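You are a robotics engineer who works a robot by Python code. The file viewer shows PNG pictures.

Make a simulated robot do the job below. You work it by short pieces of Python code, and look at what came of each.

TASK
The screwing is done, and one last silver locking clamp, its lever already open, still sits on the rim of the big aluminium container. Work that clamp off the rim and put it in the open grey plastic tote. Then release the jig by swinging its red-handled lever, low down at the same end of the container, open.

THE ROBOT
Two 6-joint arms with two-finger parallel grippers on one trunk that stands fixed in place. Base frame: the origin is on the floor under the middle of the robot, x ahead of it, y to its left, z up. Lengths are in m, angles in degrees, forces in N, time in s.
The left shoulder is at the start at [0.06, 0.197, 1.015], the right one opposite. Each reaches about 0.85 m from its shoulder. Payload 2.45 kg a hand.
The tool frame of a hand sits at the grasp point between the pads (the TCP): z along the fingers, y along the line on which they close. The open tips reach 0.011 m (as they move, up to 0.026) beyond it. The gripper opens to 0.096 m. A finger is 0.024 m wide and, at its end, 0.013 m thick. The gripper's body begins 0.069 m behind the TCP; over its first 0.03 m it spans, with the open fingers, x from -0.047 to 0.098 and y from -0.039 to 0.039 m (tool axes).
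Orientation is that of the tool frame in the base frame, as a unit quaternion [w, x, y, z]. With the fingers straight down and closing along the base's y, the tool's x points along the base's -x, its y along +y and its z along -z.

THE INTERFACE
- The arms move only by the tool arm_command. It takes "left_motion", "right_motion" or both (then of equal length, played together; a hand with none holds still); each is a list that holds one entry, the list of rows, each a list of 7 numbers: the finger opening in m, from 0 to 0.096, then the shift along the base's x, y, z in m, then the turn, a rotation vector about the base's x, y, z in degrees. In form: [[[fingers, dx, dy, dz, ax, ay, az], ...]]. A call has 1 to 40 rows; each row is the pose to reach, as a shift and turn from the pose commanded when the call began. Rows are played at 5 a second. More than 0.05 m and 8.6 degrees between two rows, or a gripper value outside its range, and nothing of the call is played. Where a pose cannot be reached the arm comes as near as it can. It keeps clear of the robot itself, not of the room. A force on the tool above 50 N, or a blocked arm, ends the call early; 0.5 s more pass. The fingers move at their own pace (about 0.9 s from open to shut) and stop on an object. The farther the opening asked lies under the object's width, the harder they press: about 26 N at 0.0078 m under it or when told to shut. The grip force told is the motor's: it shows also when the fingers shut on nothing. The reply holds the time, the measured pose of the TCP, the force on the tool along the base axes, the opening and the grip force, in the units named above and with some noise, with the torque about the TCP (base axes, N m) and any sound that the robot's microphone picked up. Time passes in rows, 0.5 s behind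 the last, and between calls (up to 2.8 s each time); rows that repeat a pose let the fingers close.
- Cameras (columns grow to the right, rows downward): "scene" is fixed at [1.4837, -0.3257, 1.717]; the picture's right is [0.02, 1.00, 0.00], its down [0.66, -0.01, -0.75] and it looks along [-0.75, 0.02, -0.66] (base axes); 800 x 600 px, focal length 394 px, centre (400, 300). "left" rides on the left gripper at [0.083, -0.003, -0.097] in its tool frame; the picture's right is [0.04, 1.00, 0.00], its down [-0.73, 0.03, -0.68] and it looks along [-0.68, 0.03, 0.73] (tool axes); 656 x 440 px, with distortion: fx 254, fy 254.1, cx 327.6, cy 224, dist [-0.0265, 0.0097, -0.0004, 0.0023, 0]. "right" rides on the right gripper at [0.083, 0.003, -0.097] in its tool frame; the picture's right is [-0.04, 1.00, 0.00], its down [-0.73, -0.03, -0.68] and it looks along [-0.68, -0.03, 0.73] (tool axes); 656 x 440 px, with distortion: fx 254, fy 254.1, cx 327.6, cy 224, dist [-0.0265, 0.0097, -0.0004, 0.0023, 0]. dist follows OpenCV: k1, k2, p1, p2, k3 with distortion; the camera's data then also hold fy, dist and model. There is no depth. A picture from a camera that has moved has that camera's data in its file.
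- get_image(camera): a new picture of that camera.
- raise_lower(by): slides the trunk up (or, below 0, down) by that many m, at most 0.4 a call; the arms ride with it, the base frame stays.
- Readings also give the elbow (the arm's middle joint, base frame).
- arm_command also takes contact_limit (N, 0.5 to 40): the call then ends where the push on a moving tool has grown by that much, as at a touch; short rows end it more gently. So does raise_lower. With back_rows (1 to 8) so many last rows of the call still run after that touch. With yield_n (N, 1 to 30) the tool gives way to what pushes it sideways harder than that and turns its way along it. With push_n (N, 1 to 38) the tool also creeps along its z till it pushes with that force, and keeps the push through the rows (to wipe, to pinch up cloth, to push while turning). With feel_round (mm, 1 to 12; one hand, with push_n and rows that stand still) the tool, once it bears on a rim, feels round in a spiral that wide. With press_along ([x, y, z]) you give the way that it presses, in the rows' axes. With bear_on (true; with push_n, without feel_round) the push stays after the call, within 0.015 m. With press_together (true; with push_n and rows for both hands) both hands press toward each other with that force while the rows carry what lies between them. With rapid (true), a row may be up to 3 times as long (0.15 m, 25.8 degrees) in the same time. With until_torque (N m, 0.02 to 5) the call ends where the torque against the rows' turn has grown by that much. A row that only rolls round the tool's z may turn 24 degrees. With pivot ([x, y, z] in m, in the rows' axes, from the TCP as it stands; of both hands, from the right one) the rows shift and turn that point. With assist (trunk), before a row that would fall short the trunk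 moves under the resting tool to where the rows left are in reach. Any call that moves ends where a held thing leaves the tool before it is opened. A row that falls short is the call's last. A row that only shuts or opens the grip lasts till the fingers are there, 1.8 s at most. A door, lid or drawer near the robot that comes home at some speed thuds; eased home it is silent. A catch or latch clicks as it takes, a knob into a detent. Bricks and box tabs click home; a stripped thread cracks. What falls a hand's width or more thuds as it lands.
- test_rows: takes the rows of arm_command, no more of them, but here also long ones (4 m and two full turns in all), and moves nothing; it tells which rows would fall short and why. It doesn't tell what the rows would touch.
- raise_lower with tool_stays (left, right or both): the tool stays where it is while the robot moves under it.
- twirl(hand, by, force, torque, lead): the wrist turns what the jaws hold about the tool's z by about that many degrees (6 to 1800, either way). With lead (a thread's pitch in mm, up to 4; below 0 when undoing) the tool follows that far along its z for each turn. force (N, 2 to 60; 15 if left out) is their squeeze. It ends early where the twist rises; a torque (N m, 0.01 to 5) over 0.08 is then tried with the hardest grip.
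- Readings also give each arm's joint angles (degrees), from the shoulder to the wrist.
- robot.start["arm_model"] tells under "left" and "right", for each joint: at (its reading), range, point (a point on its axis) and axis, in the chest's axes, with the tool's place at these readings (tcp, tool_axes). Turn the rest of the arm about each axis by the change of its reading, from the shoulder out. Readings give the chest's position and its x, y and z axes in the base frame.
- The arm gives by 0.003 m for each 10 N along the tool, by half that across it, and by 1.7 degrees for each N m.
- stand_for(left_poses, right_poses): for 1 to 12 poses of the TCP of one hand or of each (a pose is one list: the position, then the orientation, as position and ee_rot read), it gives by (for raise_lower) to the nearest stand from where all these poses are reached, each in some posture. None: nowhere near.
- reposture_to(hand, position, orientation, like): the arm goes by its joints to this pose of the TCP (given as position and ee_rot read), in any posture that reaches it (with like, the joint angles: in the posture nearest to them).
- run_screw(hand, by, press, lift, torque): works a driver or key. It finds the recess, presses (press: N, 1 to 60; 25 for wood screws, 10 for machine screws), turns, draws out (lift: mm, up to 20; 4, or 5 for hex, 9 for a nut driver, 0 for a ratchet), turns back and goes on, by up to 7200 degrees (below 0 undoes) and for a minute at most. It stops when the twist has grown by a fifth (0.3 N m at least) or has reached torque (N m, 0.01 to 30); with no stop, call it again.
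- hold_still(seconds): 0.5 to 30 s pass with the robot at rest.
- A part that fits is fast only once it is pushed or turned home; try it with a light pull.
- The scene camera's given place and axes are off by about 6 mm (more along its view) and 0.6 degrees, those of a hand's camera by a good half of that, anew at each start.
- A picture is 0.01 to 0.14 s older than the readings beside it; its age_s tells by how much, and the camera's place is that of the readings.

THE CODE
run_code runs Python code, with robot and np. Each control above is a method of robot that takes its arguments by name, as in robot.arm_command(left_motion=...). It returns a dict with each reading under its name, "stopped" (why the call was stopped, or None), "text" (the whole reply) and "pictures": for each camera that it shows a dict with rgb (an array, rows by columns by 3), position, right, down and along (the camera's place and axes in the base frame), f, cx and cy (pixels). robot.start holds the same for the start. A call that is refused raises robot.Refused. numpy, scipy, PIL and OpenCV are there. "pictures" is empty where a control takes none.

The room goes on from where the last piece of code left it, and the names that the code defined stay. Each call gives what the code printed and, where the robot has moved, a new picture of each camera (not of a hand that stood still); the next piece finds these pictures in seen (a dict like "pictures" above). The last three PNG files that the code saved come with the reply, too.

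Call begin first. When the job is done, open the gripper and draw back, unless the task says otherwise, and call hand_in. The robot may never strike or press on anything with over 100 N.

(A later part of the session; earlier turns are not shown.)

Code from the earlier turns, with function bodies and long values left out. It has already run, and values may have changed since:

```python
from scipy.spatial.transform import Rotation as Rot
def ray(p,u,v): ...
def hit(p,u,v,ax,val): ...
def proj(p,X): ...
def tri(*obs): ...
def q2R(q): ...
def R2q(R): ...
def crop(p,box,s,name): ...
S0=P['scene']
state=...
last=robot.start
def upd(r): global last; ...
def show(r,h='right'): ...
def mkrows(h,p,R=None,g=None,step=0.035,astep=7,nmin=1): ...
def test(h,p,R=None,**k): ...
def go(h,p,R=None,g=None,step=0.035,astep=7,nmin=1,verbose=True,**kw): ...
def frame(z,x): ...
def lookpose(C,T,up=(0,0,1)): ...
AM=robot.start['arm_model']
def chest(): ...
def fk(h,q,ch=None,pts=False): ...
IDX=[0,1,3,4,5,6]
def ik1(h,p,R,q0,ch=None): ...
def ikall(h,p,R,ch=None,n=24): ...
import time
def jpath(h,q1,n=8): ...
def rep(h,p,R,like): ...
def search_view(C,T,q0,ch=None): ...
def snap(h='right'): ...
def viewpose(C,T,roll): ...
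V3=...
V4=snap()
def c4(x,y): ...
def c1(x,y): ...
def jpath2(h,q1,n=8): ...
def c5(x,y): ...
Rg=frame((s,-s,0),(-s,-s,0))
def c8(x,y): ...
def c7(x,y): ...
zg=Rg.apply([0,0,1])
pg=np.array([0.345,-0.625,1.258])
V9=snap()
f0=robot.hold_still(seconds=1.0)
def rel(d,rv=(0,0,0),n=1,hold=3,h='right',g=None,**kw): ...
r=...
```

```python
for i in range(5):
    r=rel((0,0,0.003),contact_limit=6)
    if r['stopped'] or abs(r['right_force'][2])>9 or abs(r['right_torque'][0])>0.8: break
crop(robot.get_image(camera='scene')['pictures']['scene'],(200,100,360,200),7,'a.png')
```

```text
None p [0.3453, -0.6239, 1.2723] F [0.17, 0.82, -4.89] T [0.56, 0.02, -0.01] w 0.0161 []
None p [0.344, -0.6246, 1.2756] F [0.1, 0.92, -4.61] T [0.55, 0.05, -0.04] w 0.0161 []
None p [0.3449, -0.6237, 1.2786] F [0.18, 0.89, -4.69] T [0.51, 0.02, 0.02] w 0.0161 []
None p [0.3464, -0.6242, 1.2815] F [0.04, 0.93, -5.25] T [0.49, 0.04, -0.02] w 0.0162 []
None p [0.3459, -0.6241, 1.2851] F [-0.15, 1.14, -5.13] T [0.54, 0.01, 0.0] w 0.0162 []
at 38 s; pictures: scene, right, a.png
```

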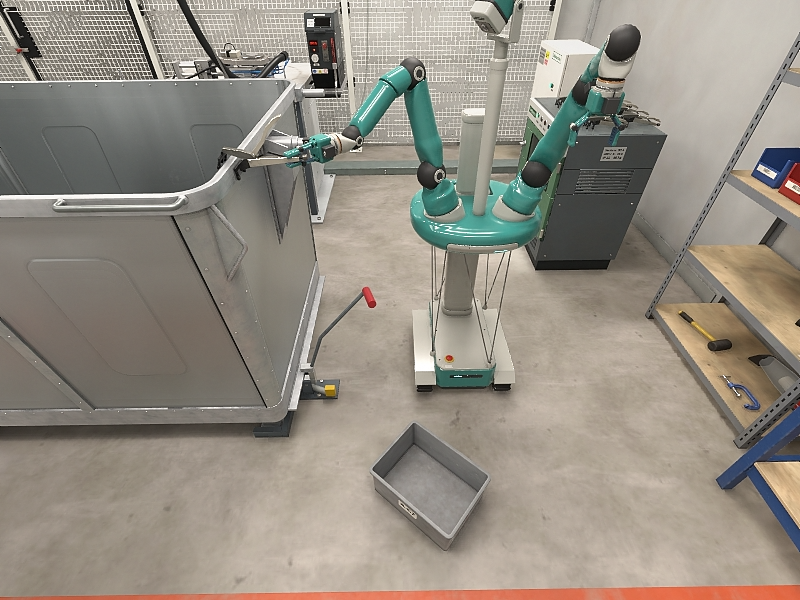

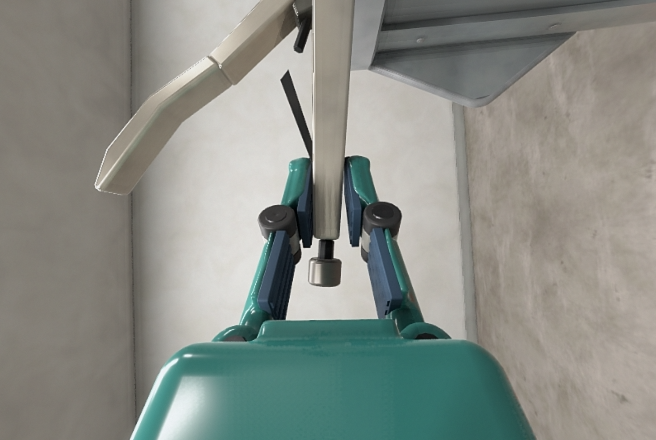

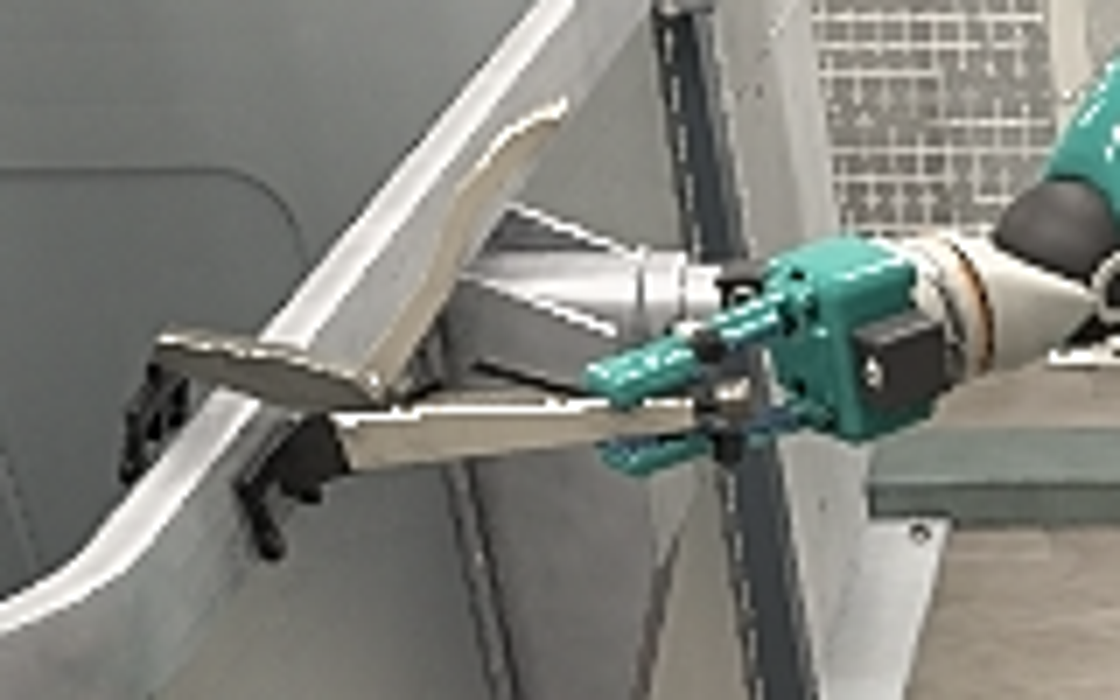

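```python
r=rel((0,0.002,0.003),contact_limit=5)
for i in range(7):
    if r['stopped'] or abs(r['right_force'][2])>8 or abs(r['right_torque'][0])>0.8: break
    r=rel((0,0.0005,0.01),n=2,contact_limit=4)
crop(robot.get_image(camera='scene')['pictures']['scene'],(190,70,370,200),6,'a.png')
```

```text
None p [0.3445, -0.6218, 1.2871] F [0.03, 0.2, -5.22] T [0.5, 0.05, -0.01] w 0.0162 []
None p [0.3449, -0.6218, 1.2987] F [0.04, 0.18, -4.65] T [0.46, 0.02, -0.02] w 0.0162 []
None p [0.3453, -0.6206, 1.3088] F [0.33, -0.11, -4.77] T [0.49, 0.04, -0.02] w 0.0162 []
None p [0.3465, -0.6206, 1.3195] F [-0.05, -0.26, -4.54] T [0.52, 0.01, 0.0] w 0.0162 []
None p [0.347, -0.6203, 1.3278] F [0.02, 0.05, -4.44] T [0.48, 0.04, 0.02] w 0.0162 []
None p [0.3468, -0.6196, 1.3392] F [0.09, 0.27, -5.06] T [0.51, 0.06, 0.0] w 0.0162 []
None p [0.3452, -0.6194, 1.3477] F [0.23, -0.02, -5.21] T [0.48, 0.05, 0.03] w 0.0162 []
None p [0.3454, -0.619, 1.3601] F [0.3, -0.17, -4.78] T [0.46, 0.03, -0.02] w 0.0162 []
at 48 s; pictures: scene, right, a.png
```

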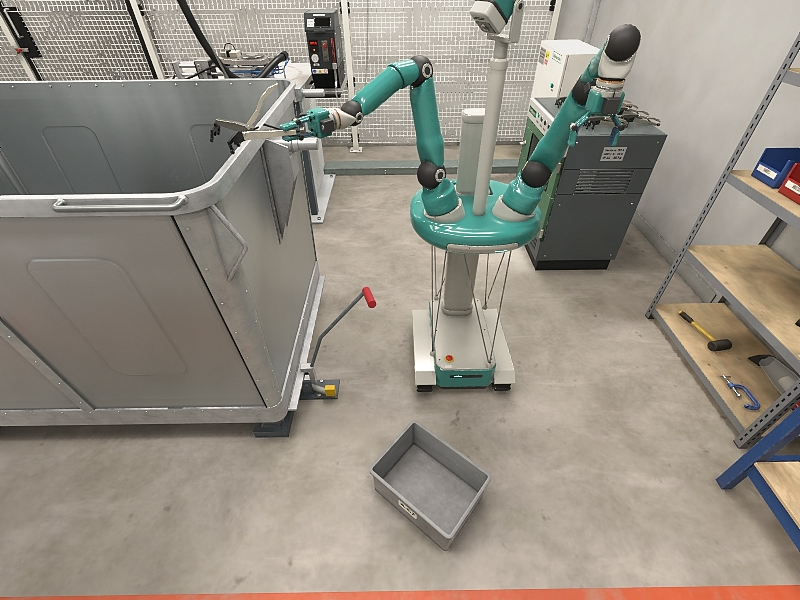

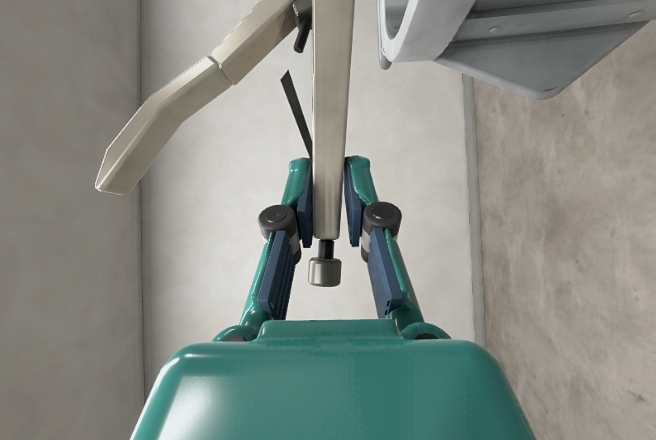

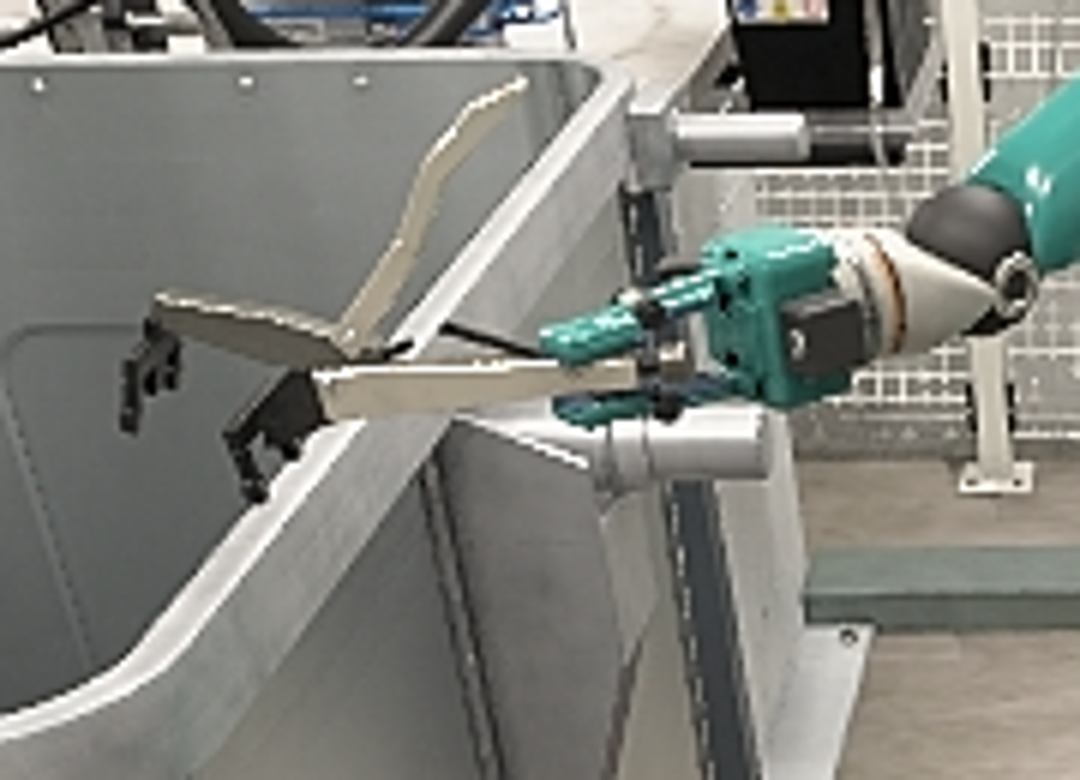

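```python
print('red handle',tri((S0,366,290),(V3,547,413)),tri((S0,372,304),(V3,524,415)))
print('yellow',tri((S0,330,389),(V3,527,331),(V4,527,342)))
# clamp outline in the tool frame (as gripped, with the 4.5 deg droop)
pts=[]
for x in (0.341,0.359):
    pts+=[(x,-0.589,1.25),(x,-0.589,1.266),(x,-0.758,1.25),(x,-0.615,1.392),(x,-0.615,1.383),(x,-0.66,1.365),(x,-0.815,1.314),(x,-0.765,1.305),(x,-0.68,1.25)]
for x in (0.308,0.388):
    pts+=[(x,-0.793,1.222),(x,-0.786,1.222),(x,-0.793,1.266),(x,-0.826,1.297),(x,-0.843,1.264)]
pts=np.array(pts)
piv=np.array([0.35,-0.645,1.258])
pts=Rot.from_rotvec([np.radians(5),0,0]).apply(pts-piv)+piv
CL=Rg.inv().apply(pts-np.array([0.344,-0.624,1.258]))
print(proj(seen['right'],state['right']['p']+state['right']['R'].apply(CL[[0,1,3,4]])))
Rz=lambda a:Rot.from_rotvec([0,0,np.radians(a)])
pa=np.array([0.43,-0.53,1.37]);Ra=Rz(20)*Rg
pb=np.array([0.58,-0.30,1.30]);Rb=Rz(55)*Rg
q=last['right_joint angles']
for pp,RR in ((pa,Ra),((pa+pb)/2,Rz(37)*Rg),(pb,Rb)):
    q,e=ik1('right',pp,RR,q);W=pp+RR.apply(CL);print(q.round(0),e,W.min(0),W.max(0))
```

```text
red handle (array([ 0.2212, -0.4505,  0.6689]), [0.0121, 0.0121]) (array([ 0.2719, -0.4301,  0.6343]), [0.0167, 0.0167])
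yellow (array([ 0.2496, -0.6809,  0.0334]), [0.0218, 0.0103, 0.0118])
[[333.0144 284.8159]
 [299.916  282.5484]
 [ 59.9605 213.7792]
 [ 76.5737 214.8088]]
[ 39. -18.   0. 116. -44. -22. -65.] 1.0570543131555379e-12 [ 0.415  -0.7479  1.3212] [ 0.5462 -0.4915  1.5061]
[ 24. -12.   0. 121. -38. -27. -74.] 2.189667820497898e-13 [ 0.4812 -0.6114  1.2862] [ 0.6718 -0.3776  1.4711]
[ 13.   1.   0. 118. -44. -33. -73.] 2.838749047228282e-09 [ 0.5492 -0.455   1.2512] [ 0.7844 -0.2674  1.4361]
at 48 s; pictures: none, as the robot has not moved
```

```python
r=go('right',pa,Ra,step=0.012,astep=2.5)
if not r['stopped']: r=go('right',pb,Rb,step=0.015,astep=2.5)
```

```text
stopped: None | t 50.5
   position [0.4305, -0.5314, 1.3686];   ee_rot [-0.375, 0.38, -0.595, 0.601];   force [0.6, 0.0, -5.8];   torque [0.4, 0.22, 0.03];   gripper_width 0.0162;   gripper_force 26.2;   joint angles [38.3, -18.2, 0.0, 116.0, -41.2, -21.7, -67.6];   elbow [0.0063, -0.2675, 1.4364];
stopped: None | t 54.8
   position [0.5788, -0.2956, 1.2984];   ee_rot [0.543, -0.542, 0.454, -0.453];   force [0.5, 0.5, -4.5];   torque [0.27, 0.42, -0.01];   gripper_width 0.0162;   gripper_force 25.9;   joint angles [12.1, 0.8, 0.0, 118.3, -42.9, -32.9, -73.1];   elbow [0.0956, -0.3211, 1.4203];
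at 55 s; pictures: scene, right
```

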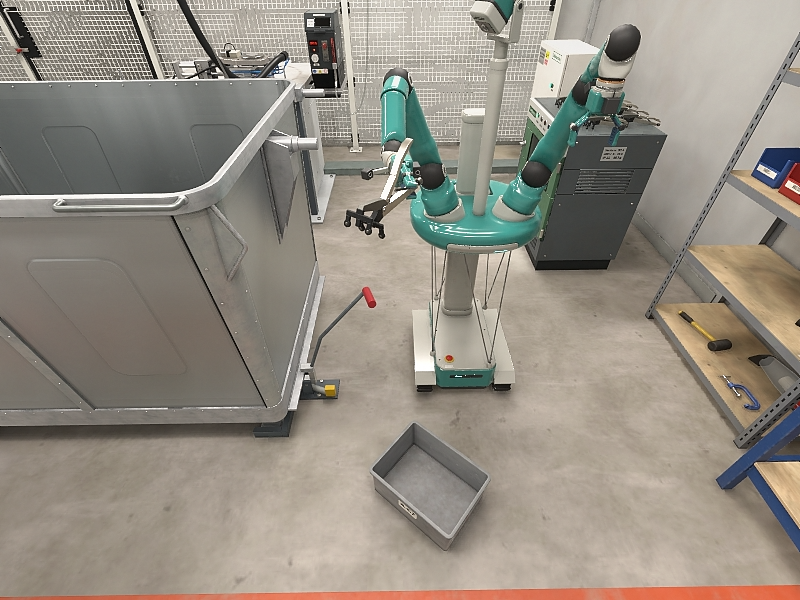

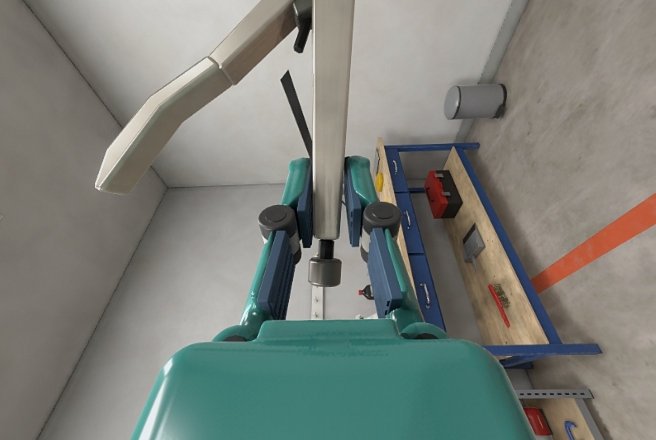

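```python
La=snap('left')
r=robot.raise_lower(by=-0.3);upd(r);show(r)
Lb=snap('left')
r=robot.raise_lower(by=-0.27);upd(r);show(r);print(r['chest position'],r['trunk travel left (down, up)'])
Lc=snap('left')
```

```text
stopped: None | t 59.0
   position [0.5789, -0.2955, 0.9994];   ee_rot [0.543, -0.542, 0.454, -0.453];   force [1.1, 0.0, -4.9];   torque [0.31, 0.45, -0.01];   gripper_width 0.0162;   gripper_force 25.9;   joint angles [12.0, 0.6, 0.0, 118.2, -43.0, -32.6, -73.0];   elbow [0.0971, -0.3206, 1.1196];
stopped: None | t 62.9
   position [0.5792, -0.2961, 0.7298];   ee_rot [0.543, -0.542, 0.454, -0.453];   force [0.2, -0.2, -5.2];   torque [0.27, 0.44, -0.02];   gripper_width 0.0162;   gripper_force 25.8;   joint angles [12.0, 0.7, 0.0, 118.2, -42.9, -32.7, -73.1];   elbow [0.0967, -0.3187, 0.8513];
[0.0, 0.0006, 0.5377] [-0.015, 0.575]
at 63 s; pictures: scene, right, left
```

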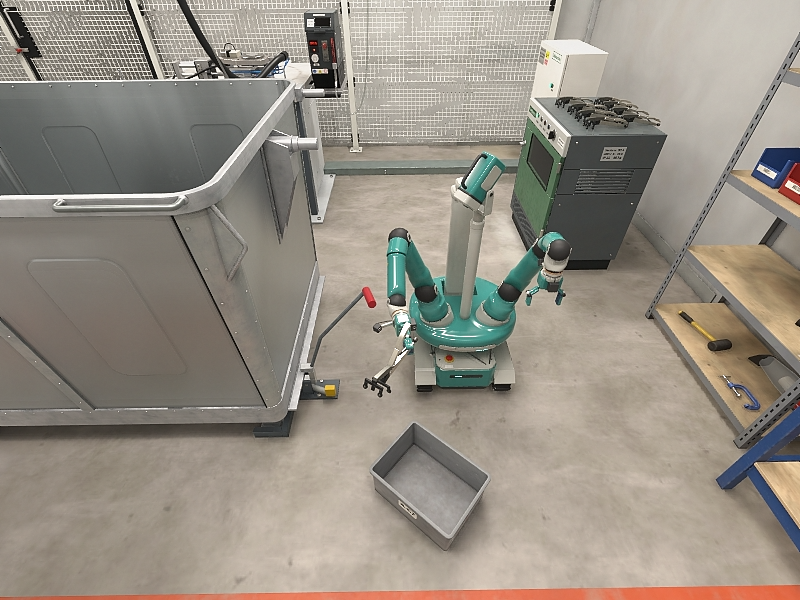

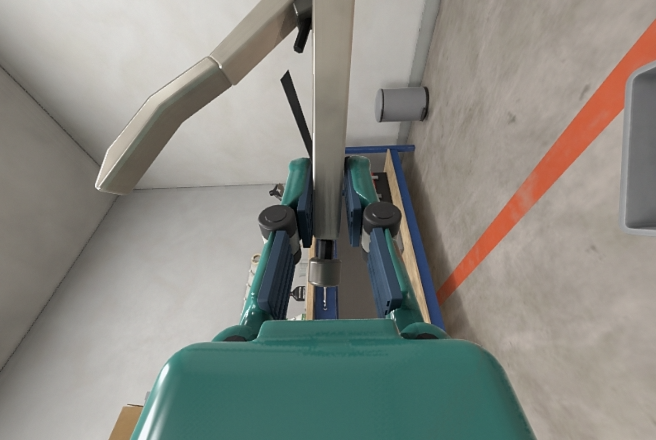

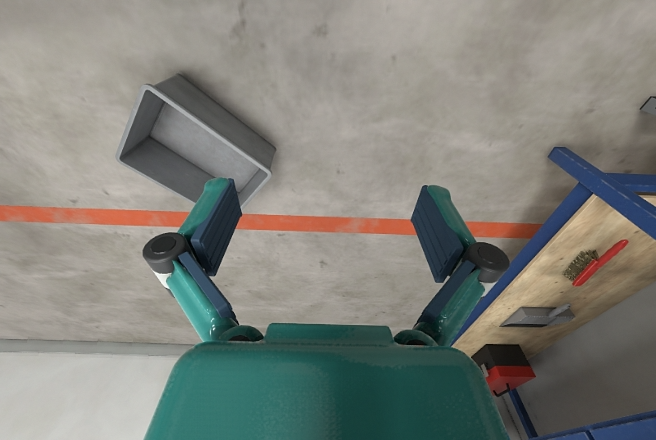

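```python
# fingers about 20 deg past straight down, camera toward the robot's left-rear
for yaw,tilt,pp in ((-50,25,(0.55,0.16,0.48)),(-55,30,(0.54,0.14,0.46)),(-45,30,(0.5,0.14,0.48))):
    f=np.array([np.cos(np.radians(yaw)),np.sin(np.radians(yaw)),0])
    z=-np.cos(np.radians(tilt))*np.array([0,0,1.])+np.sin(np.radians(tilt))*f
    # camera on top side: looks steeply down
    for sg in (1,-1):
        R=frame(z,sg*f)
        q,e=ik1('left',np.array(pp),R,last['left_joint angles'])
        al=R.apply([-0.68,0.03,0.73])
        print(yaw,tilt,sg,q.round(0),round(e,4),'along',al.round(2))
for yaw in (-40,-55):
    f=np.array([np.cos(np.radians(yaw)),np.sin(np.radians(yaw)),0])
    R=frame((0,0,-1),-f);pp=np.array([0.56,0.14,0.42])
    q,e=ik1('left',pp,R,last['left_joint angles']);print(q.round(0),e)
    Rm=R.as_matrix()
    cam=dict(position=pp+R.apply([0.083,-0.003,-0.097]),right=R.apply([0.04,1,0]),down=R.apply([-0.73,0.03,-0.68]),along=R.apply([-0.68,0.03,0.73]),f=254,cx=327.6,cy=224)
    print(proj(cam,[[0.5175,-0.256,0.153],[0.7345,-0.44,0.153],[0.988,-0.15,0.153],[0.772,0.038,0.153],[0.75,-0.2,0]]).round())
```

```text
-50 25 1 [ -2.  26.   0. 100.  -2.  38. 131.] 0.0 along [-0.22  0.22 -0.95]
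-50 25 -1 [ -2.  26.   0. 100.  -2.  38. -49.] 0.0 along [ 0.62 -0.69 -0.37]
-55 30 1 [ -1.  27.   0. 106.   9.  31. 116.] 0.0 along [-0.15  0.17 -0.97]
-55 30 -1 [ -1.  27.   0. 106.   9.  31. -64.] 0.0 along [ 0.57 -0.76 -0.29]
-45 30 1 [ -4.  18.   0. 117.   1.  24. 134.] 0.0 along [-0.18  0.14 -0.97]
-45 30 -1 [ -4.  18.   0. 117.   1.  24. -46.] 0.0 along [ 0.7  -0.65 -0.29]
[-10.  44.   0.  82. -23.  59. -17.] 2.3113083372627543e-10
[[141. 205.]
 [191. 291.]
 [340. 296.]
 [353. 214.]
 [270. 213.]]
[-10.  44.   0.  82. -23.  59. -32.] 5.7051865406605836e-11
[[193. 236.]
 [251. 306.]
 [391. 290.]
 [386. 206.]
 [307. 221.]]
at 63 s; pictures: none, as the robot has not moved
```

```python
yaw,tilt=-58,24
f=np.array([np.cos(np.radians(yaw)),np.sin(np.radians(yaw)),0])
Rl=frame(-np.cos(np.radians(tilt))*np.array([0,0,1.])+np.sin(np.radians(tilt))*f,-f)
pl=np.array([0.56,0.16,0.42])
t=test('left',pl,Rl)
if 'short' not in t['text']:
    go('left',pl,Rl)
    Ld=snap('left')
    crop(Ld,(180,0,480,240),3.5,'a.png')
    crop(Lc,(100,50,300,220),5,'b.png')
```

```text
every row is in reach
stopped: None | t 65.9
   position [0.5594, 0.1602, 0.4185];   ee_rot [0.182, 0.473, 0.856, -0.101];   force [-0.1, 0.8, -0.1];   torque [0.04, -0.01, 0.02];   gripper_width 0.0961;   gripper_force 0.1;   joint angles [1.1, 33.9, 0.0, 98.4, 1.5, 35.1, -62.3];   elbow [0.2744, 0.2894, 0.7793];
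at 66 s; pictures: scene, left, a.png, b.png
```

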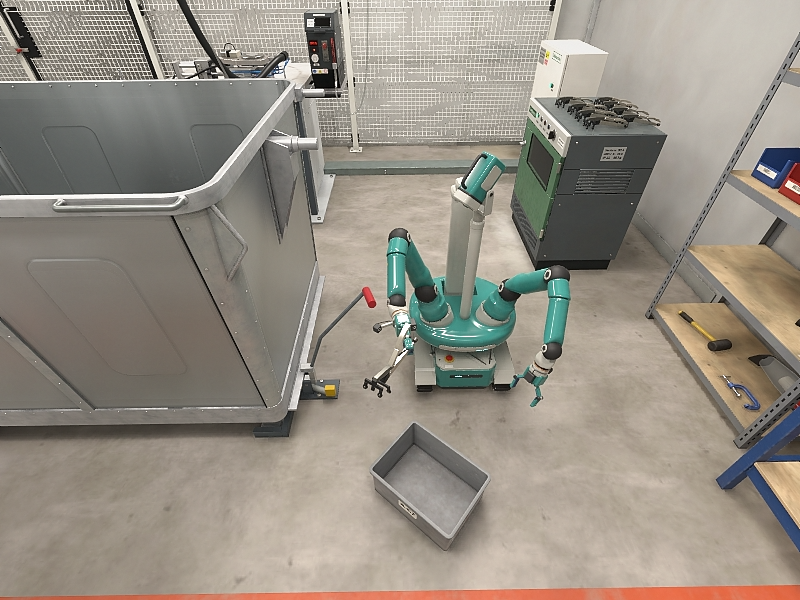

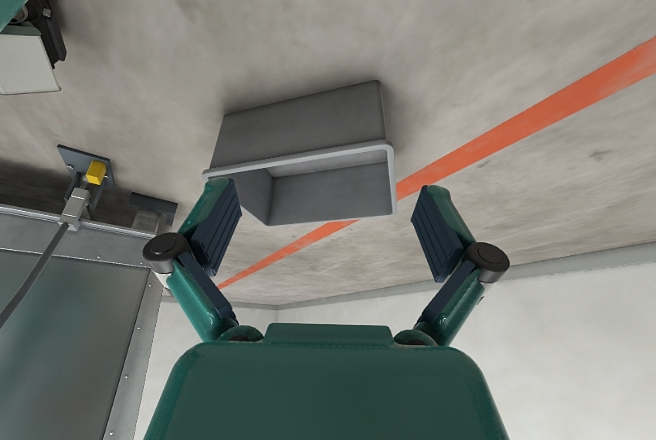

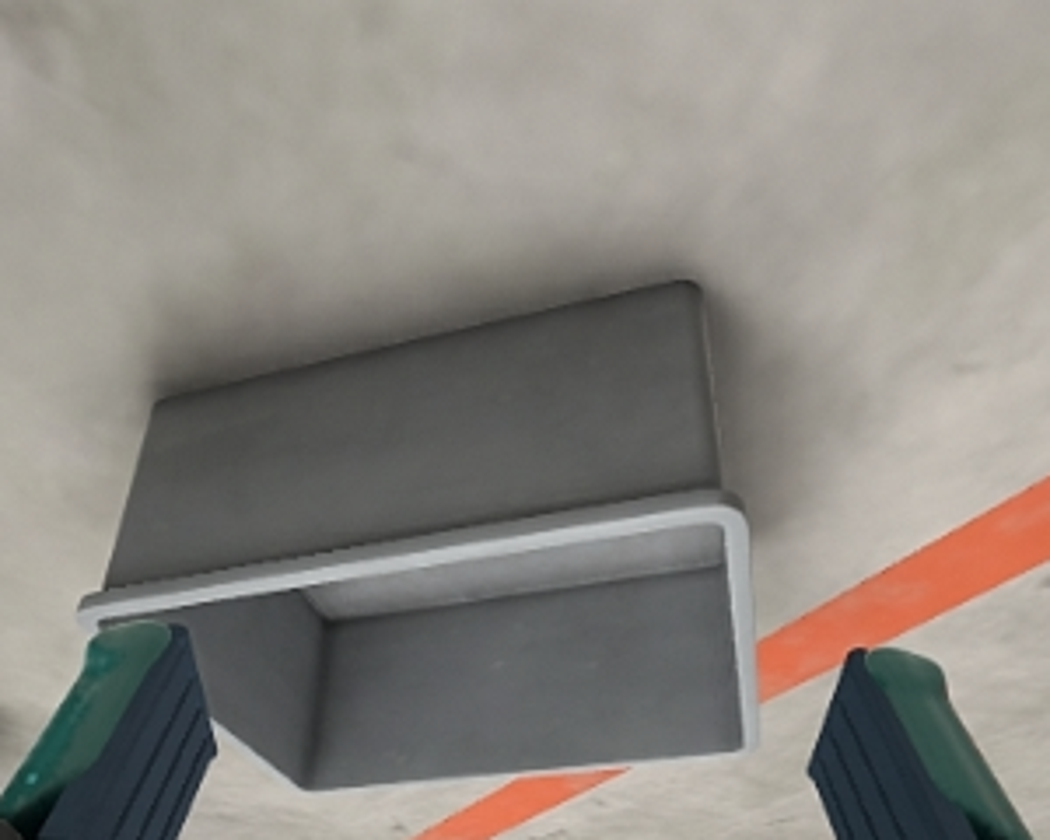

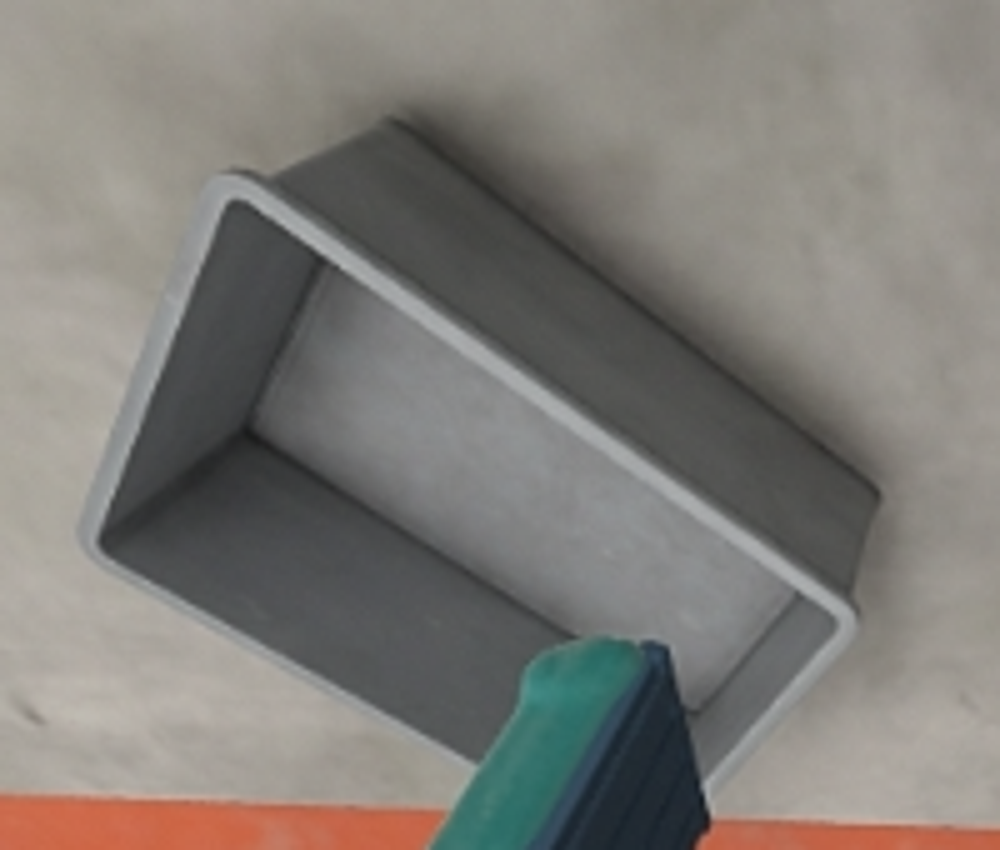

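```python
def cd(x,y): return (Ld,180+(x+.5)/3.5-.5,(y+.5)/3.5-.5)
def cc(x,y): return (Lc,100+(x+.5)/5-.5,50+(y+.5)/5-.5)
print('inner top A',tri(cd(98,625),cc(233,198)))
print('inner top B',tri(cd(303,789),cc(99,548)))
print('inner top D',tri(cd(724,524),cc(838,622)))
print('inner bottom B',tri(cd(328,622),cc(248,430)))
print('outer bottom A',tri(cd(155,402),cc(393,118)))
print('outer bottom D',tri(cd(697,280),cc(882,493)))
for z in (0.0,):
    print(hit(*cd(155,402),2,z),hit(*cc(393,118),2,z),hit(*cd(697,280),2,z),hit(*cc(882,493),2,z),hit(*cc(248,430),2,z),hit(*cc(695,712),2,z))
for z in (0.16,0.17):
    print(z,[hit(*o,2,z).round(3) for o in (cd(98,625),cc(233,198),cd(303,789),cc(99,548),cd(745,750),cd(724,524),cc(838,622))])
for yaw,tilt,pp in ((-80,10,(0.62,0.10,0.5)),(-80,15,(0.63,0.10,0.52)),(-70,15,(0.62,0.08,0.55))):
    f=np.array([np.cos(np.radians(yaw)),np.sin(np.radians(yaw)),0])
    R=frame(-np.cos(np.radians(tilt))*np.array([0,0,1.])+np.sin(np.radians(tilt))*f,-f)
    print(ik1('left',np.array(pp),R,last['left_joint angles']))
```

```text
inner top A (array([ 0.531 , -0.2619,  0.1788]), [0.0023, 0.0023])
inner top B (array([ 0.7308, -0.4318,  0.1789]), [0.0004, 0.0004])
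inner top D (array([0.7671, 0.0199, 0.1822]), [0.0025, 0.0025])
inner bottom B (array([ 0.7321, -0.4283,  0.0093]), [0.0023, 0.0023])
outer bottom A (array([ 0.5325, -0.2597, -0.0002]), [0.0019, 0.0019])
outer bottom D (array([0.7627, 0.0218, 0.0132]), [0.0021, 0.0021])
[ 0.5343 -0.2606  0.    ] [ 0.5306 -0.2589 -0.    ] [0.7728 0.0152 0.    ] [0.767  0.0187 0.    ] [ 0.7339 -0.4345  0.    ] [ 0.971  -0.1585  0.    ]
0.16 [array([ 0.536, -0.297,  0.16 ]), array([ 0.534, -0.273,  0.16 ]), array([ 0.747, -0.476,  0.16 ]), array([ 0.741, -0.449,  0.16 ]), array([ 1.008, -0.182,  0.16 ]), array([0.791, 0.002, 0.16 ]), array([0.778, 0.013, 0.16 ])]
0.17 [array([ 0.534, -0.279,  0.17 ]), array([ 0.531, -0.267,  0.17 ]), array([ 0.738, -0.453,  0.17 ]), array([ 0.735, -0.44 ,  0.17 ]), array([ 0.991, -0.168,  0.17 ]), array([0.782, 0.01 , 0.17 ]), array([0.772, 0.016, 0.17 ])]
(array([-11.9978,  50.5557,   0.    ,  54.0196, -10.6451,  76.0558,
       -65.6872]), np.float64(7.390137513605711e-09))
(array([-10.6741,  51.201 ,   0.    ,  48.4875,  -5.7539,  78.7744,
       -68.7453]), np.float64(7.414060477905096e-11))
(array([-14.2299,  47.4503,   0.    ,  51.7803,  -7.1358,  77.3391,
       -55.3171]), np.float64(3.6049254578881687e-12))
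at 66 s; pictures: none, as the robot has not moved
```

```python
from scipy.optimize import minimize
TA=np.array([0.531,-0.261,0]);ta=np.array([0.643,0.766,0]);tb=np.array([0.766,-0.643,0]);TL,TW,TH,TF=0.367,0.264,0.18,0.008
def wall_dist(W):
    a=(W-TA)@ta;b=(W-TA)@tb;z=W[:,2]
    da=np.abs(a-TL/2)-TL/2;db=np.abs(b-TW/2)-TW/2
    sd=np.where((da>0)&(db>0),np.hypot(da,db),np.maximum(da,db))  # >0 outside the inner rectangle
    dh=np.abs(sd-0.008)-0.008;dz=z-TH
    return np.where((dh>0)&(dz>0),np.hypot(dh,dz),np.maximum(dh,dz)),sd
def boxpts(x0,x1,y0,y1,z0,z1,st=0.02):
    g=np.array([[x,y,z] for x in np.linspace(x0,x1,max(2,int((x1-x0)/st)+1)) for y in np.linspace(y0,y1,max(2,int((y1-y0)/st)+1)) for z in np.linspace(z0,z1,max(2,int((z1-z0)/st)+1))])
    return g
HAND=np.vstack([boxpts(-0.012,0.012,-0.035,0.035,-0.01,0.026),boxpts(-0.014,0.014,-0.055,0.055,-0.069,-0.01),boxpts(-0.047,0.047,-0.05,0.05,-0.14,-0.069),boxpts(0.047,0.105,-0.025,0.025,-0.125,-0.075)]+
   [np.array([[0.043*np.cos(t),0.043*np.sin(t),z] for t in np.linspace(0,6.28,12) for z in np.linspace(-0.25,-0.14,7)])])
dvec=Rg.inv().apply([0,-1,0]);COM=0.10*dvec+np.array([0,-0.012,0])
def evalq(q,ch=(0,0,0.525)):
    pp,RR,pts=fk('right',q,ch,pts=True)
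    Wc=pp+CL@RR.T;Wh=pp+HAND@RR.T
    dc,sd=wall_dist(Wc);dh,_=wall_dist(Wh)
    tq=np.cross(COM,RR.T@np.array([0,0,-4.8]))
    return dict(p=pp,R=RR,low=Wc[:,2].min(),cw=dc.min(),out=sd.max(),hw=dh.min(),hlow=Wh[:,2].min(),com=(pp+RR@COM),slip=tq[1],d=RR@dvec,Wc=Wc)
rg=np.array(AM['right']['range'])[IDX].copy();rg[:,0]+=6;rg[:,1]-=6;rg[2,0]=22
def opt(x0,sliplim):
    def cost(x):
        q=np.zeros(7);q[IDX]=x;e=evalq(q)
        pen=lambda v:max(v,0)**2
        return e['com'][2]+0.3*e['p'][2]+300*((e['low']-TF)**2+pen(0.02-e['hw'])+pen(e['out']+0.025)+pen(0.02-e['hlow']))+20*pen(abs(e['slip'])-sliplim)
    s=minimize(cost,x0,method='SLSQP',bounds=rg,options=dict(maxiter=150,ftol=1e-9,eps=1e-3))
    s=minimize(cost,s.x,method='Powell',bounds=rg,options=dict(maxfev=1500)) if False else s
    q=np.zeros(7);q[IDX]=s.x;return q,s.fun
def rep_e(q):
    e=evalq(q);print(q.round(0),'p',e['p'].round(3),'com',e['com'].round(3),'d',e['d'].round(2),'z',e['R'][:,2].round(2),'y',e['R'][:,1].round(2),{k:round(float(e[k]),3) for k in('low','out','hw','hlow','slip')})
t0=time.time()
for sl in (1.0,0.2):
    for x0 in ([24,85,50,-30,15,170-30],[24,85,50,-80,10,-120],[24,85,50,-80,-15,-100],[15,80,50,-40,-20,-100],[20,80,40,-100,20,-60]):
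        q,c=opt(np.array(x0,float),sl);print(sl,round(c,3),end=' ');rep_e(q)
print(time.time()-t0)
```

```text
1.0 0.135 [ 15.  83.   0.  51. -28.  17. 139.] p [ 0.713 -0.274  0.128] com [ 0.781 -0.213  0.087] d [ 0.76  0.53 -0.37] z [ 0.47  0.04 -0.88] y [ 0.64 -0.7   0.31] {'low': 0.006, 'out': -0.019, 'hw': 0.034, 'hlow': 0.09, 'slip': -0.42}
1.0 0.487 [  12.   88.    0.   56.  -82.    6. -122.] p [ 0.706 -0.206  0.091] com [ 0.802 -0.185  0.071] d [ 0.98  0.09 -0.19] z [ 0.55  0.07 -0.83] y [ 0.09 -1.   -0.02] {'low': 0.004, 'out': -0.001, 'hw': -0.007, 'hlow': 0.061, 'slip': -0.471}
1.0 0.481 [  17.   90.    0.   56.  -82.  -18. -101.] p [ 0.701 -0.173  0.089] com [ 0.801 -0.163  0.084] d [ 0.99 -0.01 -0.12] z [ 0.63  0.38 -0.68] y [-0.07 -0.84 -0.53] {'low': 0.007, 'out': -0.003, 'hw': -0.007, 'hlow': 0.047, 'slip': -0.402}
1.0 0.454 [  8.  91.   0.  58. -39. -19. -99.] p [ 0.728 -0.096  0.121] com [ 0.821 -0.127  0.099] d [ 0.88 -0.36 -0.32] z [ 0.73  0.34 -0.6 ] y [-0.46 -0.42 -0.79] {'low': 0.007, 'out': -0.006, 'hw': -0.007, 'hlow': 0.076, 'slip': -0.254}
1.0 0.474 [  0.  88.   0.  59. -97.  21. -59.] p [ 0.697 -0.128  0.108] com [ 0.788 -0.164  0.085] d [ 0.85 -0.46 -0.26] z [ 0.54 -0.07 -0.84] y [-0.52 -0.81 -0.27] {'low': 0.007, 'out': -0.003, 'hw': -0.007, 'hlow': 0.071, 'slip': -0.445}
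0.2 0.153 [ 10.  87.   0.  40. -62.  16. 123.] p [ 0.779 -0.26   0.172] com [ 0.813 -0.199  0.099] d [ 0.43  0.63 -0.65] z [ 0.64 -0.1  -0.76] y [0.76 0.13 0.63] {'low': 0.006, 'out': -0.024, 'hw': 0.035, 'hlow': 0.128, 'slip': -0.202}
0.2 1.952 [  12.   87.    0.   56.  -82.    6. -122.] p [ 0.703 -0.208  0.089] com [ 0.8   -0.187  0.069] d [ 0.98  0.09 -0.2 ] z [ 0.55  0.07 -0.83] y [ 0.09 -1.   -0.03] {'low': 0.002, 'out': -0.001, 'hw': -0.007, 'hlow': 0.06, 'slip': -0.47}
0.2 0.399 [ 18.  92.   0.  56. -77. -34. -74.] p [ 0.7   -0.135  0.112] com [ 0.799 -0.145  0.095] d [ 0.95 -0.14 -0.27] z [ 0.69  0.55 -0.47] y [-0.31 -0.37 -0.88] {'low': 0.007, 'out': -0.011, 'hw': -0.007, 'hlow': 0.068, 'slip': -0.19}
0.2 0.524 [  8.  90.   0.  59. -41. -19. -99.] p [ 0.725 -0.098  0.122] com [ 0.819 -0.128  0.099] d [ 0.88 -0.35 -0.32] z [ 0.72  0.34 -0.61] y [-0.46 -0.43 -0.78] {'low': 0.007, 'out': -0.005, 'hw': -0.006, 'hlow': 0.077, 'slip': -0.256}
0.2 0.167 [ 12.  83.   0.  59. -73. -24. -23.] p [ 0.745 -0.138  0.179] com [ 0.812 -0.169  0.111] d [ 0.59 -0.28 -0.76] z [ 0.72  0.44 -0.54] y [-0.69  0.32 -0.65] {'low': 0.006, 'out': -0.024, 'hw': 0.019, 'hlow': 0.136, 'slip': 0.0}
8.140641212463379
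at 66 s; pictures: none, as the robot has not moved
```

```python
for j4 in (2,10,20,30):
    pts=fk('right',[20,90,0,j4,0,0,0],(0,0,0.525),pts=True)[2];print(j4,np.linalg.norm(pts[5]-pts[1]))
SH=np.array([0.0594,-0.1972,0.5265])
Rc0=Rz(90)*Rg   # clamp pointing +x, upright
def cpose(yaw,pitch,roll): return Rot.from_euler('ZYX',[yaw,pitch,roll],degrees=True)*Rc0
def evalp(pp,RR):
    Wc=pp+CL@RR.T;Wh=pp+HAND@RR.T
    dc,sd=wall_dist(Wc);dh,_=wall_dist(Wh)
    tq=np.cross(COM,RR.T@np.array([0,0,-4.8]))
    return dict(low=Wc[:,2].min(),cw=dc.min(),out=sd.max(),hw=dh.min(),hlow=Wh[:,2].min(),comz=(pp+RR@COM)[2],slip=tq[1],reach=np.linalg.norm(pp-0.2216*RR[:,2]-SH))
res=[]
t0=time.time()
for yaw in range(-30,91,10):
  for pitch in range(5,46,5):
    for roll in range(-150,31,15):
        RR=cpose(yaw,pitch,roll).as_matrix();W=CL@RR.T;z=TF-W[:,2].min()
        a=W@ta;b=W@tb
        best=None
        for aa in np.arange(0.02-a.min(),TL-0.02-a.max(),0.015):
            for bb in np.arange(0.02-b.min(),TW-0.02-b.max(),0.015):
                pp=TA+aa*ta+bb*tb+[0,0,z]
                if np.linalg.norm(pp-0.2216*RR[:,2]-SH)>0.605: continue
                e=evalp(pp,RR)
                if e['hw']>0.015 and (best is None or e['hw']>best[-1]['hw']): best=(yaw,pitch,roll,pp,e)
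        if best: res.append(best)
res.sort(key=lambda r:r[-1]['comz']+0.3*r[3][2])
print(time.time()-t0,len(res))
for r_ in res[:25]: print(r_[:3],r_[3].round(3),{k:round(float(v),3) for k,v in r_[-1].items()})
print()
for r_ in [x for x in res if abs(x[-1]['slip'])<0.25][:10]: print(r_[:3],r_[3].round(3),{k:round(float(v),3) for k,v in r_[-1].items()})
```

```text
2 0.6211299474474222
10 0.6238348441927617
20 0.6229686157429726
30 0.6173910885416107
3.0084176063537598 149
(50, 20, -120) [ 0.714 -0.26   0.125] {'low': 0.008, 'cw': 0.02, 'out': -0.02, 'hw': 0.016, 'hlow': 0.083, 'comz': 0.085, 'slip': -0.391, 'reach': 0.581}
(40, 20, -120) [ 0.715 -0.261  0.125] {'low': 0.008, 'cw': 0.02, 'out': -0.02, 'hw': 0.028, 'hlow': 0.083, 'comz': 0.085, 'slip': -0.391, 'reach': 0.577}
(70, 20, -120) [ 0.718 -0.233  0.125] {'low': 0.008, 'cw': 0.02, 'out': -0.02, 'hw': 0.022, 'hlow': 0.083, 'comz': 0.085, 'slip': -0.391, 'reach': 0.602}
(40, 20, -105) [ 0.714 -0.279  0.124] {'low': 0.008, 'cw': 0.02, 'out': -0.02, 'hw': 0.024, 'hlow': 0.087, 'comz': 0.086, 'slip': -0.436, 'reach': 0.603}
(60, 25, -135) [ 0.727 -0.246  0.138] {'low': 0.008, 'cw': 0.024, 'out': -0.024, 'hw': 0.022, 'hlow': 0.094, 'comz': 0.088, 'slip': -0.308, 'reach': 0.574}
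(40, 25, -135) [ 0.723 -0.247  0.138] {'low': 0.008, 'cw': 0.021, 'out': -0.021, 'hw': 0.028, 'hlow': 0.094, 'comz': 0.088, 'slip': -0.308, 'reach': 0.566}
(30, 25, -135) [ 0.703 -0.251  0.138] {'low': 0.008, 'cw': 0.02, 'out': -0.02, 'hw': 0.02, 'hlow': 0.094, 'comz': 0.088, 'slip': -0.308, 'reach': 0.552}
(50, 25, -135) [ 0.712 -0.253  0.138] {'low': 0.008, 'cw': 0.032, 'out': -0.032, 'hw': 0.019, 'hlow': 0.094, 'comz': 0.088, 'slip': -0.308, 'reach': 0.556}
(70, 25, -135) [ 0.745 -0.246  0.138] {'low': 0.008, 'cw': 0.024, 'out': -0.024, 'hw': 0.027, 'hlow': 0.094, 'comz': 0.088, 'slip': -0.308, 'reach': 0.601}
(60, 30, -150) [ 0.767 -0.264  0.147] {'low': 0.008, 'cw': 0.022, 'out': -0.022, 'hw': 0.029, 'hlow': 0.103, 'comz': 0.088, 'slip': -0.208, 'reach': 0.596}
(40, 30, -150) [ 0.715 -0.266  0.147] {'low': 0.008, 'cw': 0.032, 'out': -0.032, 'hw': 0.015, 'hlow': 0.103, 'comz': 0.088, 'slip': -0.208, 'reach': 0.548}
(50, 30, -150) [ 0.76  -0.27   0.147] {'low': 0.008, 'cw': 0.021, 'out': -0.021, 'hw': 0.031, 'hlow': 0.103, 'comz': 0.088, 'slip': -0.208, 'reach': 0.586}
(70, 30, -150) [ 0.758 -0.247  0.147] {'low': 0.008, 'cw': 0.023, 'out': -0.023, 'hw': 0.028, 'hlow': 0.103, 'comz': 0.088, 'slip': -0.208, 'reach': 0.595}
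(80, 30, -150) [ 0.749 -0.25   0.147] {'low': 0.008, 'cw': 0.035, 'out': -0.035, 'hw': 0.022, 'hlow': 0.103, 'comz': 0.088, 'slip': -0.208, 'reach': 0.601}
(40, 25, -120) [ 0.725 -0.25   0.14 ] {'low': 0.008, 'cw': 0.02, 'out': -0.02, 'hw': 0.055, 'hlow': 0.098, 'comz': 0.092, 'slip': -0.377, 'reach': 0.587}
(70, 25, -120) [ 0.721 -0.227  0.14 ] {'low': 0.008, 'cw': 0.02, 'out': -0.02, 'hw': 0.041, 'hlow': 0.098, 'comz': 0.092, 'slip': -0.377, 'reach': 0.598}
(50, 25, -120) [ 0.726 -0.269  0.14 ] {'low': 0.008, 'cw': 0.034, 'out': -0.034, 'hw': 0.031, 'hlow': 0.098, 'comz': 0.092, 'slip': -0.377, 'reach': 0.593}
(60, 25, -120) [ 0.728 -0.256  0.14 ] {'low': 0.008, 'cw': 0.027, 'out': -0.027, 'hw': 0.033, 'hlow': 0.098, 'comz': 0.092, 'slip': -0.377, 'reach': 0.6}
(40, 25, -105) [ 0.705 -0.291  0.138] {'low': 0.008, 'cw': 0.02, 'out': -0.02, 'hw': 0.023, 'hlow': 0.103, 'comz': 0.093, 'slip': -0.42, 'reach': 0.6}
(50, 30, -135) [ 0.729 -0.256  0.151] {'low': 0.008, 'cw': 0.03, 'out': -0.03, 'hw': 0.04, 'hlow': 0.109, 'comz': 0.094, 'slip': -0.294, 'reach': 0.572}
(30, 30, -135) [ 0.714 -0.242  0.151] {'low': 0.008, 'cw': 0.02, 'out': -0.02, 'hw': 0.031, 'hlow': 0.109, 'comz': 0.094, 'slip': -0.294, 'reach': 0.567}
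(60, 30, -135) [ 0.754 -0.259  0.151] {'low': 0.008, 'cw': 0.022, 'out': -0.022, 'hw': 0.045, 'hlow': 0.109, 'comz': 0.094, 'slip': -0.294, 'reach': 0.598}
(80, 30, -135) [ 0.742 -0.239  0.151] {'low': 0.008, 'cw': 0.02, 'out': -0.02, 'hw': 0.035, 'hlow': 0.109, 'comz': 0.094, 'slip': -0.294, 'reach': 0.603}
(40, 30, -135) [ 0.724 -0.248  0.151] {'low': 0.008, 'cw': 0.027, 'out': -0.027, 'hw': 0.038, 'hlow': 0.109, 'comz': 0.094, 'slip': -0.294, 'reach': 0.569}
(70, 30, -135) [ 0.748 -0.238  0.151] {'low': 0.008, 'cw': 0.022, 'out': -0.022, 'hw': 0.039, 'hlow': 0.109, 'comz': 0.094, 'slip': -0.294, 'reach': 0.597}

(60, 30, -150) [ 0.767 -0.264  0.147] {'low': 0.008, 'cw': 0.022, 'out': -0.022, 'hw': 0.029, 'hlow': 0.103, 'comz': 0.088, 'slip': -0.208, 'reach': 0.596}
(40, 30, -150) [ 0.715 -0.266  0.147] {'low': 0.008, 'cw': 0.032, 'out': -0.032, 'hw': 0.015, 'hlow': 0.103, 'comz': 0.088, 'slip': -0.208, 'reach': 0.548}
(50, 30, -150) [ 0.76  -0.27   0.147] {'low': 0.008, 'cw': 0.021, 'out': -0.021, 'hw': 0.031, 'hlow': 0.103, 'comz': 0.088, 'slip': -0.208, 'reach': 0.586}
(70, 30, -150) [ 0.758 -0.247  0.147] {'low': 0.008, 'cw': 0.023, 'out': -0.023, 'hw': 0.028, 'hlow': 0.103, 'comz': 0.088, 'slip': -0.208, 'reach': 0.595}
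(80, 30, -150) [ 0.749 -0.25   0.147] {'low': 0.008, 'cw': 0.035, 'out': -0.035, 'hw': 0.022, 'hlow': 0.103, 'comz': 0.088, 'slip': -0.208, 'reach': 0.601}
(40, 35, -150) [ 0.713 -0.271  0.16 ] {'low': 0.008, 'cw': 0.031, 'out': -0.031, 'hw': 0.025, 'hlow': 0.116, 'comz': 0.094, 'slip': -0.197, 'reach': 0.546}
(70, 35, -150) [ 0.773 -0.249  0.16 ] {'low': 0.008, 'cw': 0.025, 'out': -0.025, 'hw': 0.041, 'hlow': 0.116, 'comz': 0.094, 'slip': -0.197, 'reach': 0.602}
(50, 35, -150) [ 0.766 -0.263  0.16 ] {'low': 0.008, 'cw': 0.021, 'out': -0.021, 'hw': 0.043, 'hlow': 0.116, 'comz': 0.094, 'slip': -0.197, 'reach': 0.59}
(60, 35, -150) [ 0.771 -0.256  0.16 ] {'low': 0.008, 'cw': 0.021, 'out': -0.021, 'hw': 0.044, 'hlow': 0.116, 'comz': 0.094, 'slip': -0.197, 'reach': 0.596}
(80, 35, -150) [ 0.762 -0.251  0.16 ] {'low': 0.008, 'cw': 0.04, 'out': -0.04, 'hw': 0.04, 'hlow': 0.116, 'comz': 0.094, 'slip': -0.197, 'reach': 0.604}
at 66 s; pictures: none, as the robot has not moved
```

```python
PIV=np.array([0,0,0.007])+0.008*dvec
def CLs(sig): return Rot.from_rotvec([0,np.radians(sig),0]).apply(CL-PIV)+PIV
def COMs(sig): return Rot.from_rotvec([0,np.radians(sig),0]).apply(COM-PIV)+PIV
def tpose(yaw,pitch,roll,sig): return cpose(yaw,pitch,roll)*Rot.from_rotvec([0,-np.radians(sig),0])
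print(dvec,Rot.from_rotvec([0,np.radians(30),0]).apply(dvec))
res2=[]
t0=time.time()
for sig in (15,30,45):
 C_=CLs(sig);M_=COMs(sig)
 for yaw in range(-40,91,10):
  for pitch in range(-10,21,5):
    for roll in range(-120,-59,10):
        RR=tpose(yaw,pitch,roll,sig).as_matrix();W=C_@RR.T;z=TF-W[:,2].min()
        a=W@ta;b=W@tb;H=HAND@RR.T
        if H[:,2].min()+z<0.012: continue
        best=None
        for aa in np.arange(0.015-a.min(),TL-0.015-a.max(),0.012):
            for bb in np.arange(0.015-b.min(),TW-0.015-b.max(),0.012):
                pp=TA+aa*ta+bb*tb+[0,0,z]
                rc=np.linalg.norm(pp-0.2216*RR[:,2]-SH)
                if rc>0.615: continue
                hw=wall_dist(H+pp)[0].min()
                if hw>0.01 and (best is None or hw>best[-1]): best=(sig,yaw,pitch,roll,pp.round(3),round((RR@M_)[2]+z,3),round(rc,3),RR[:,2].round(2),round(hw,3))
        if best: res2.append(best)
res2.sort(key=lambda r:r[5]+0.3*r[4][2])
print(time.time()-t0,len(res2))
for r_ in res2[:25]: print(r_)
```

```text
[0.7071 0.     0.7071] [0.9659 0.     0.2588]
1.2997040748596191 156
(15, 40, 5, -110, array([ 0.721, -0.255,  0.078]), np.float64(0.062), np.float64(0.609), array([ 0.52,  0.05, -0.85]), np.float64(0.029))
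(30, 40, 5, -110, array([ 0.699, -0.28 ,  0.08 ]), np.float64(0.062), np.float64(0.614), array([ 0.35, -0.14, -0.93]), np.float64(0.029))
(30, 50, 5, -110, array([ 0.699, -0.282,  0.08 ]), np.float64(0.062), np.float64(0.612), array([ 0.37, -0.08, -0.93]), np.float64(0.02))
(45, 70, 5, -110, array([ 0.689, -0.276,  0.081]), np.float64(0.062), np.float64(0.614), array([ 0.29, -0.19, -0.94]), np.float64(0.024))
(15, 30, 0, -110, array([ 0.722, -0.243,  0.072]), np.float64(0.065), np.float64(0.602), array([ 0.58, -0.01, -0.81]), np.float64(0.021))
(15, 40, 0, -110, array([ 0.727, -0.246,  0.072]), np.float64(0.065), np.float64(0.61), array([ 0.57,  0.09, -0.81]), np.float64(0.026))
(30, 30, 0, -110, array([ 0.701, -0.268,  0.074]), np.float64(0.065), np.float64(0.611), array([ 0.39, -0.16, -0.91]), np.float64(0.023))
(30, 40, 0, -110, array([ 0.705, -0.272,  0.074]), np.float64(0.065), np.float64(0.612), array([ 0.41, -0.09, -0.91]), np.float64(0.028))
(30, 50, 0, -110, array([ 0.706, -0.274,  0.074]), np.float64(0.065), np.float64(0.612), array([ 0.42, -0.01, -0.91]), np.float64(0.021))
(45, 50, 0, -110, array([ 0.676, -0.308,  0.076]), np.float64(0.065), np.float64(0.612), array([ 0.26, -0.22, -0.94]), np.float64(0.011))
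(45, 70, 0, -110, array([ 0.688, -0.28 ,  0.076]), np.float64(0.065), np.float64(0.61), array([ 0.32, -0.12, -0.94]), np.float64(0.013))
(15, 30, -5, -110, array([ 0.72 , -0.243,  0.071]), np.float64(0.073), np.float64(0.594), array([ 0.64,  0.03, -0.77]), np.float64(0.015))
(15, 40, -5, -110, array([ 0.726, -0.247,  0.071]), np.float64(0.073), np.float64(0.605), array([ 0.63,  0.14, -0.77]), np.float64(0.013))
(30, 30, -5, -110, array([ 0.706, -0.259,  0.074]), np.float64(0.073), np.float64(0.604), array([ 0.46, -0.12, -0.88]), np.float64(0.019))
(30, 40, -5, -110, array([ 0.719, -0.254,  0.074]), np.float64(0.073), np.float64(0.614), array([ 0.47, -0.04, -0.88]), np.float64(0.036))
(30, 50, -5, -110, array([ 0.713, -0.265,  0.074]), np.float64(0.073), np.float64(0.612), array([ 0.47,  0.05, -0.88]), np.float64(0.023))
(45, 40, -5, -110, array([ 0.682, -0.297,  0.076]), np.float64(0.073), np.float64(0.613), array([ 0.28, -0.21, -0.94]), np.float64(0.012))
(45, 50, -5, -110, array([ 0.684, -0.299,  0.076]), np.float64(0.073), np.float64(0.609), array([ 0.31, -0.16, -0.94]), np.float64(0.013))
(45, 60, -5, -110, array([ 0.69 , -0.289,  0.076]), np.float64(0.073), np.float64(0.61), array([ 0.34, -0.1 , -0.94]), np.float64(0.01))
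(45, 70, -5, -110, array([ 0.694, -0.275,  0.076]), np.float64(0.073), np.float64(0.612), array([ 0.35, -0.04, -0.94]), np.float64(0.01))
(15, 40, 10, -120, array([ 0.724, -0.256,  0.095]), np.float64(0.069), np.float64(0.597), array([ 0.56, -0.1 , -0.83]), np.float64(0.033))
(15, 50, 10, -120, array([ 0.741, -0.273,  0.095]), np.float64(0.069), np.float64(0.615), array([ 0.56, -0.  , -0.83]), np.float64(0.027))
(15, 60, 10, -120, array([ 0.711, -0.248,  0.095]), np.float64(0.069), np.float64(0.588), array([ 0.56,  0.1 , -0.83]), np.float64(0.013))
(15, 70, 10, -120, array([ 0.731, -0.25 ,  0.095]), np.float64(0.069), np.float64(0.615), array([ 0.53,  0.19, -0.83]), np.float64(0.013))
(30, 30, 10, -120, array([ 0.675, -0.29 ,  0.097]), np.float64(0.069), np.float64(0.591), array([ 0.34, -0.36, -0.87]), np.float64(0.014))
at 66 s; pictures: none, as the robot has not moved
```

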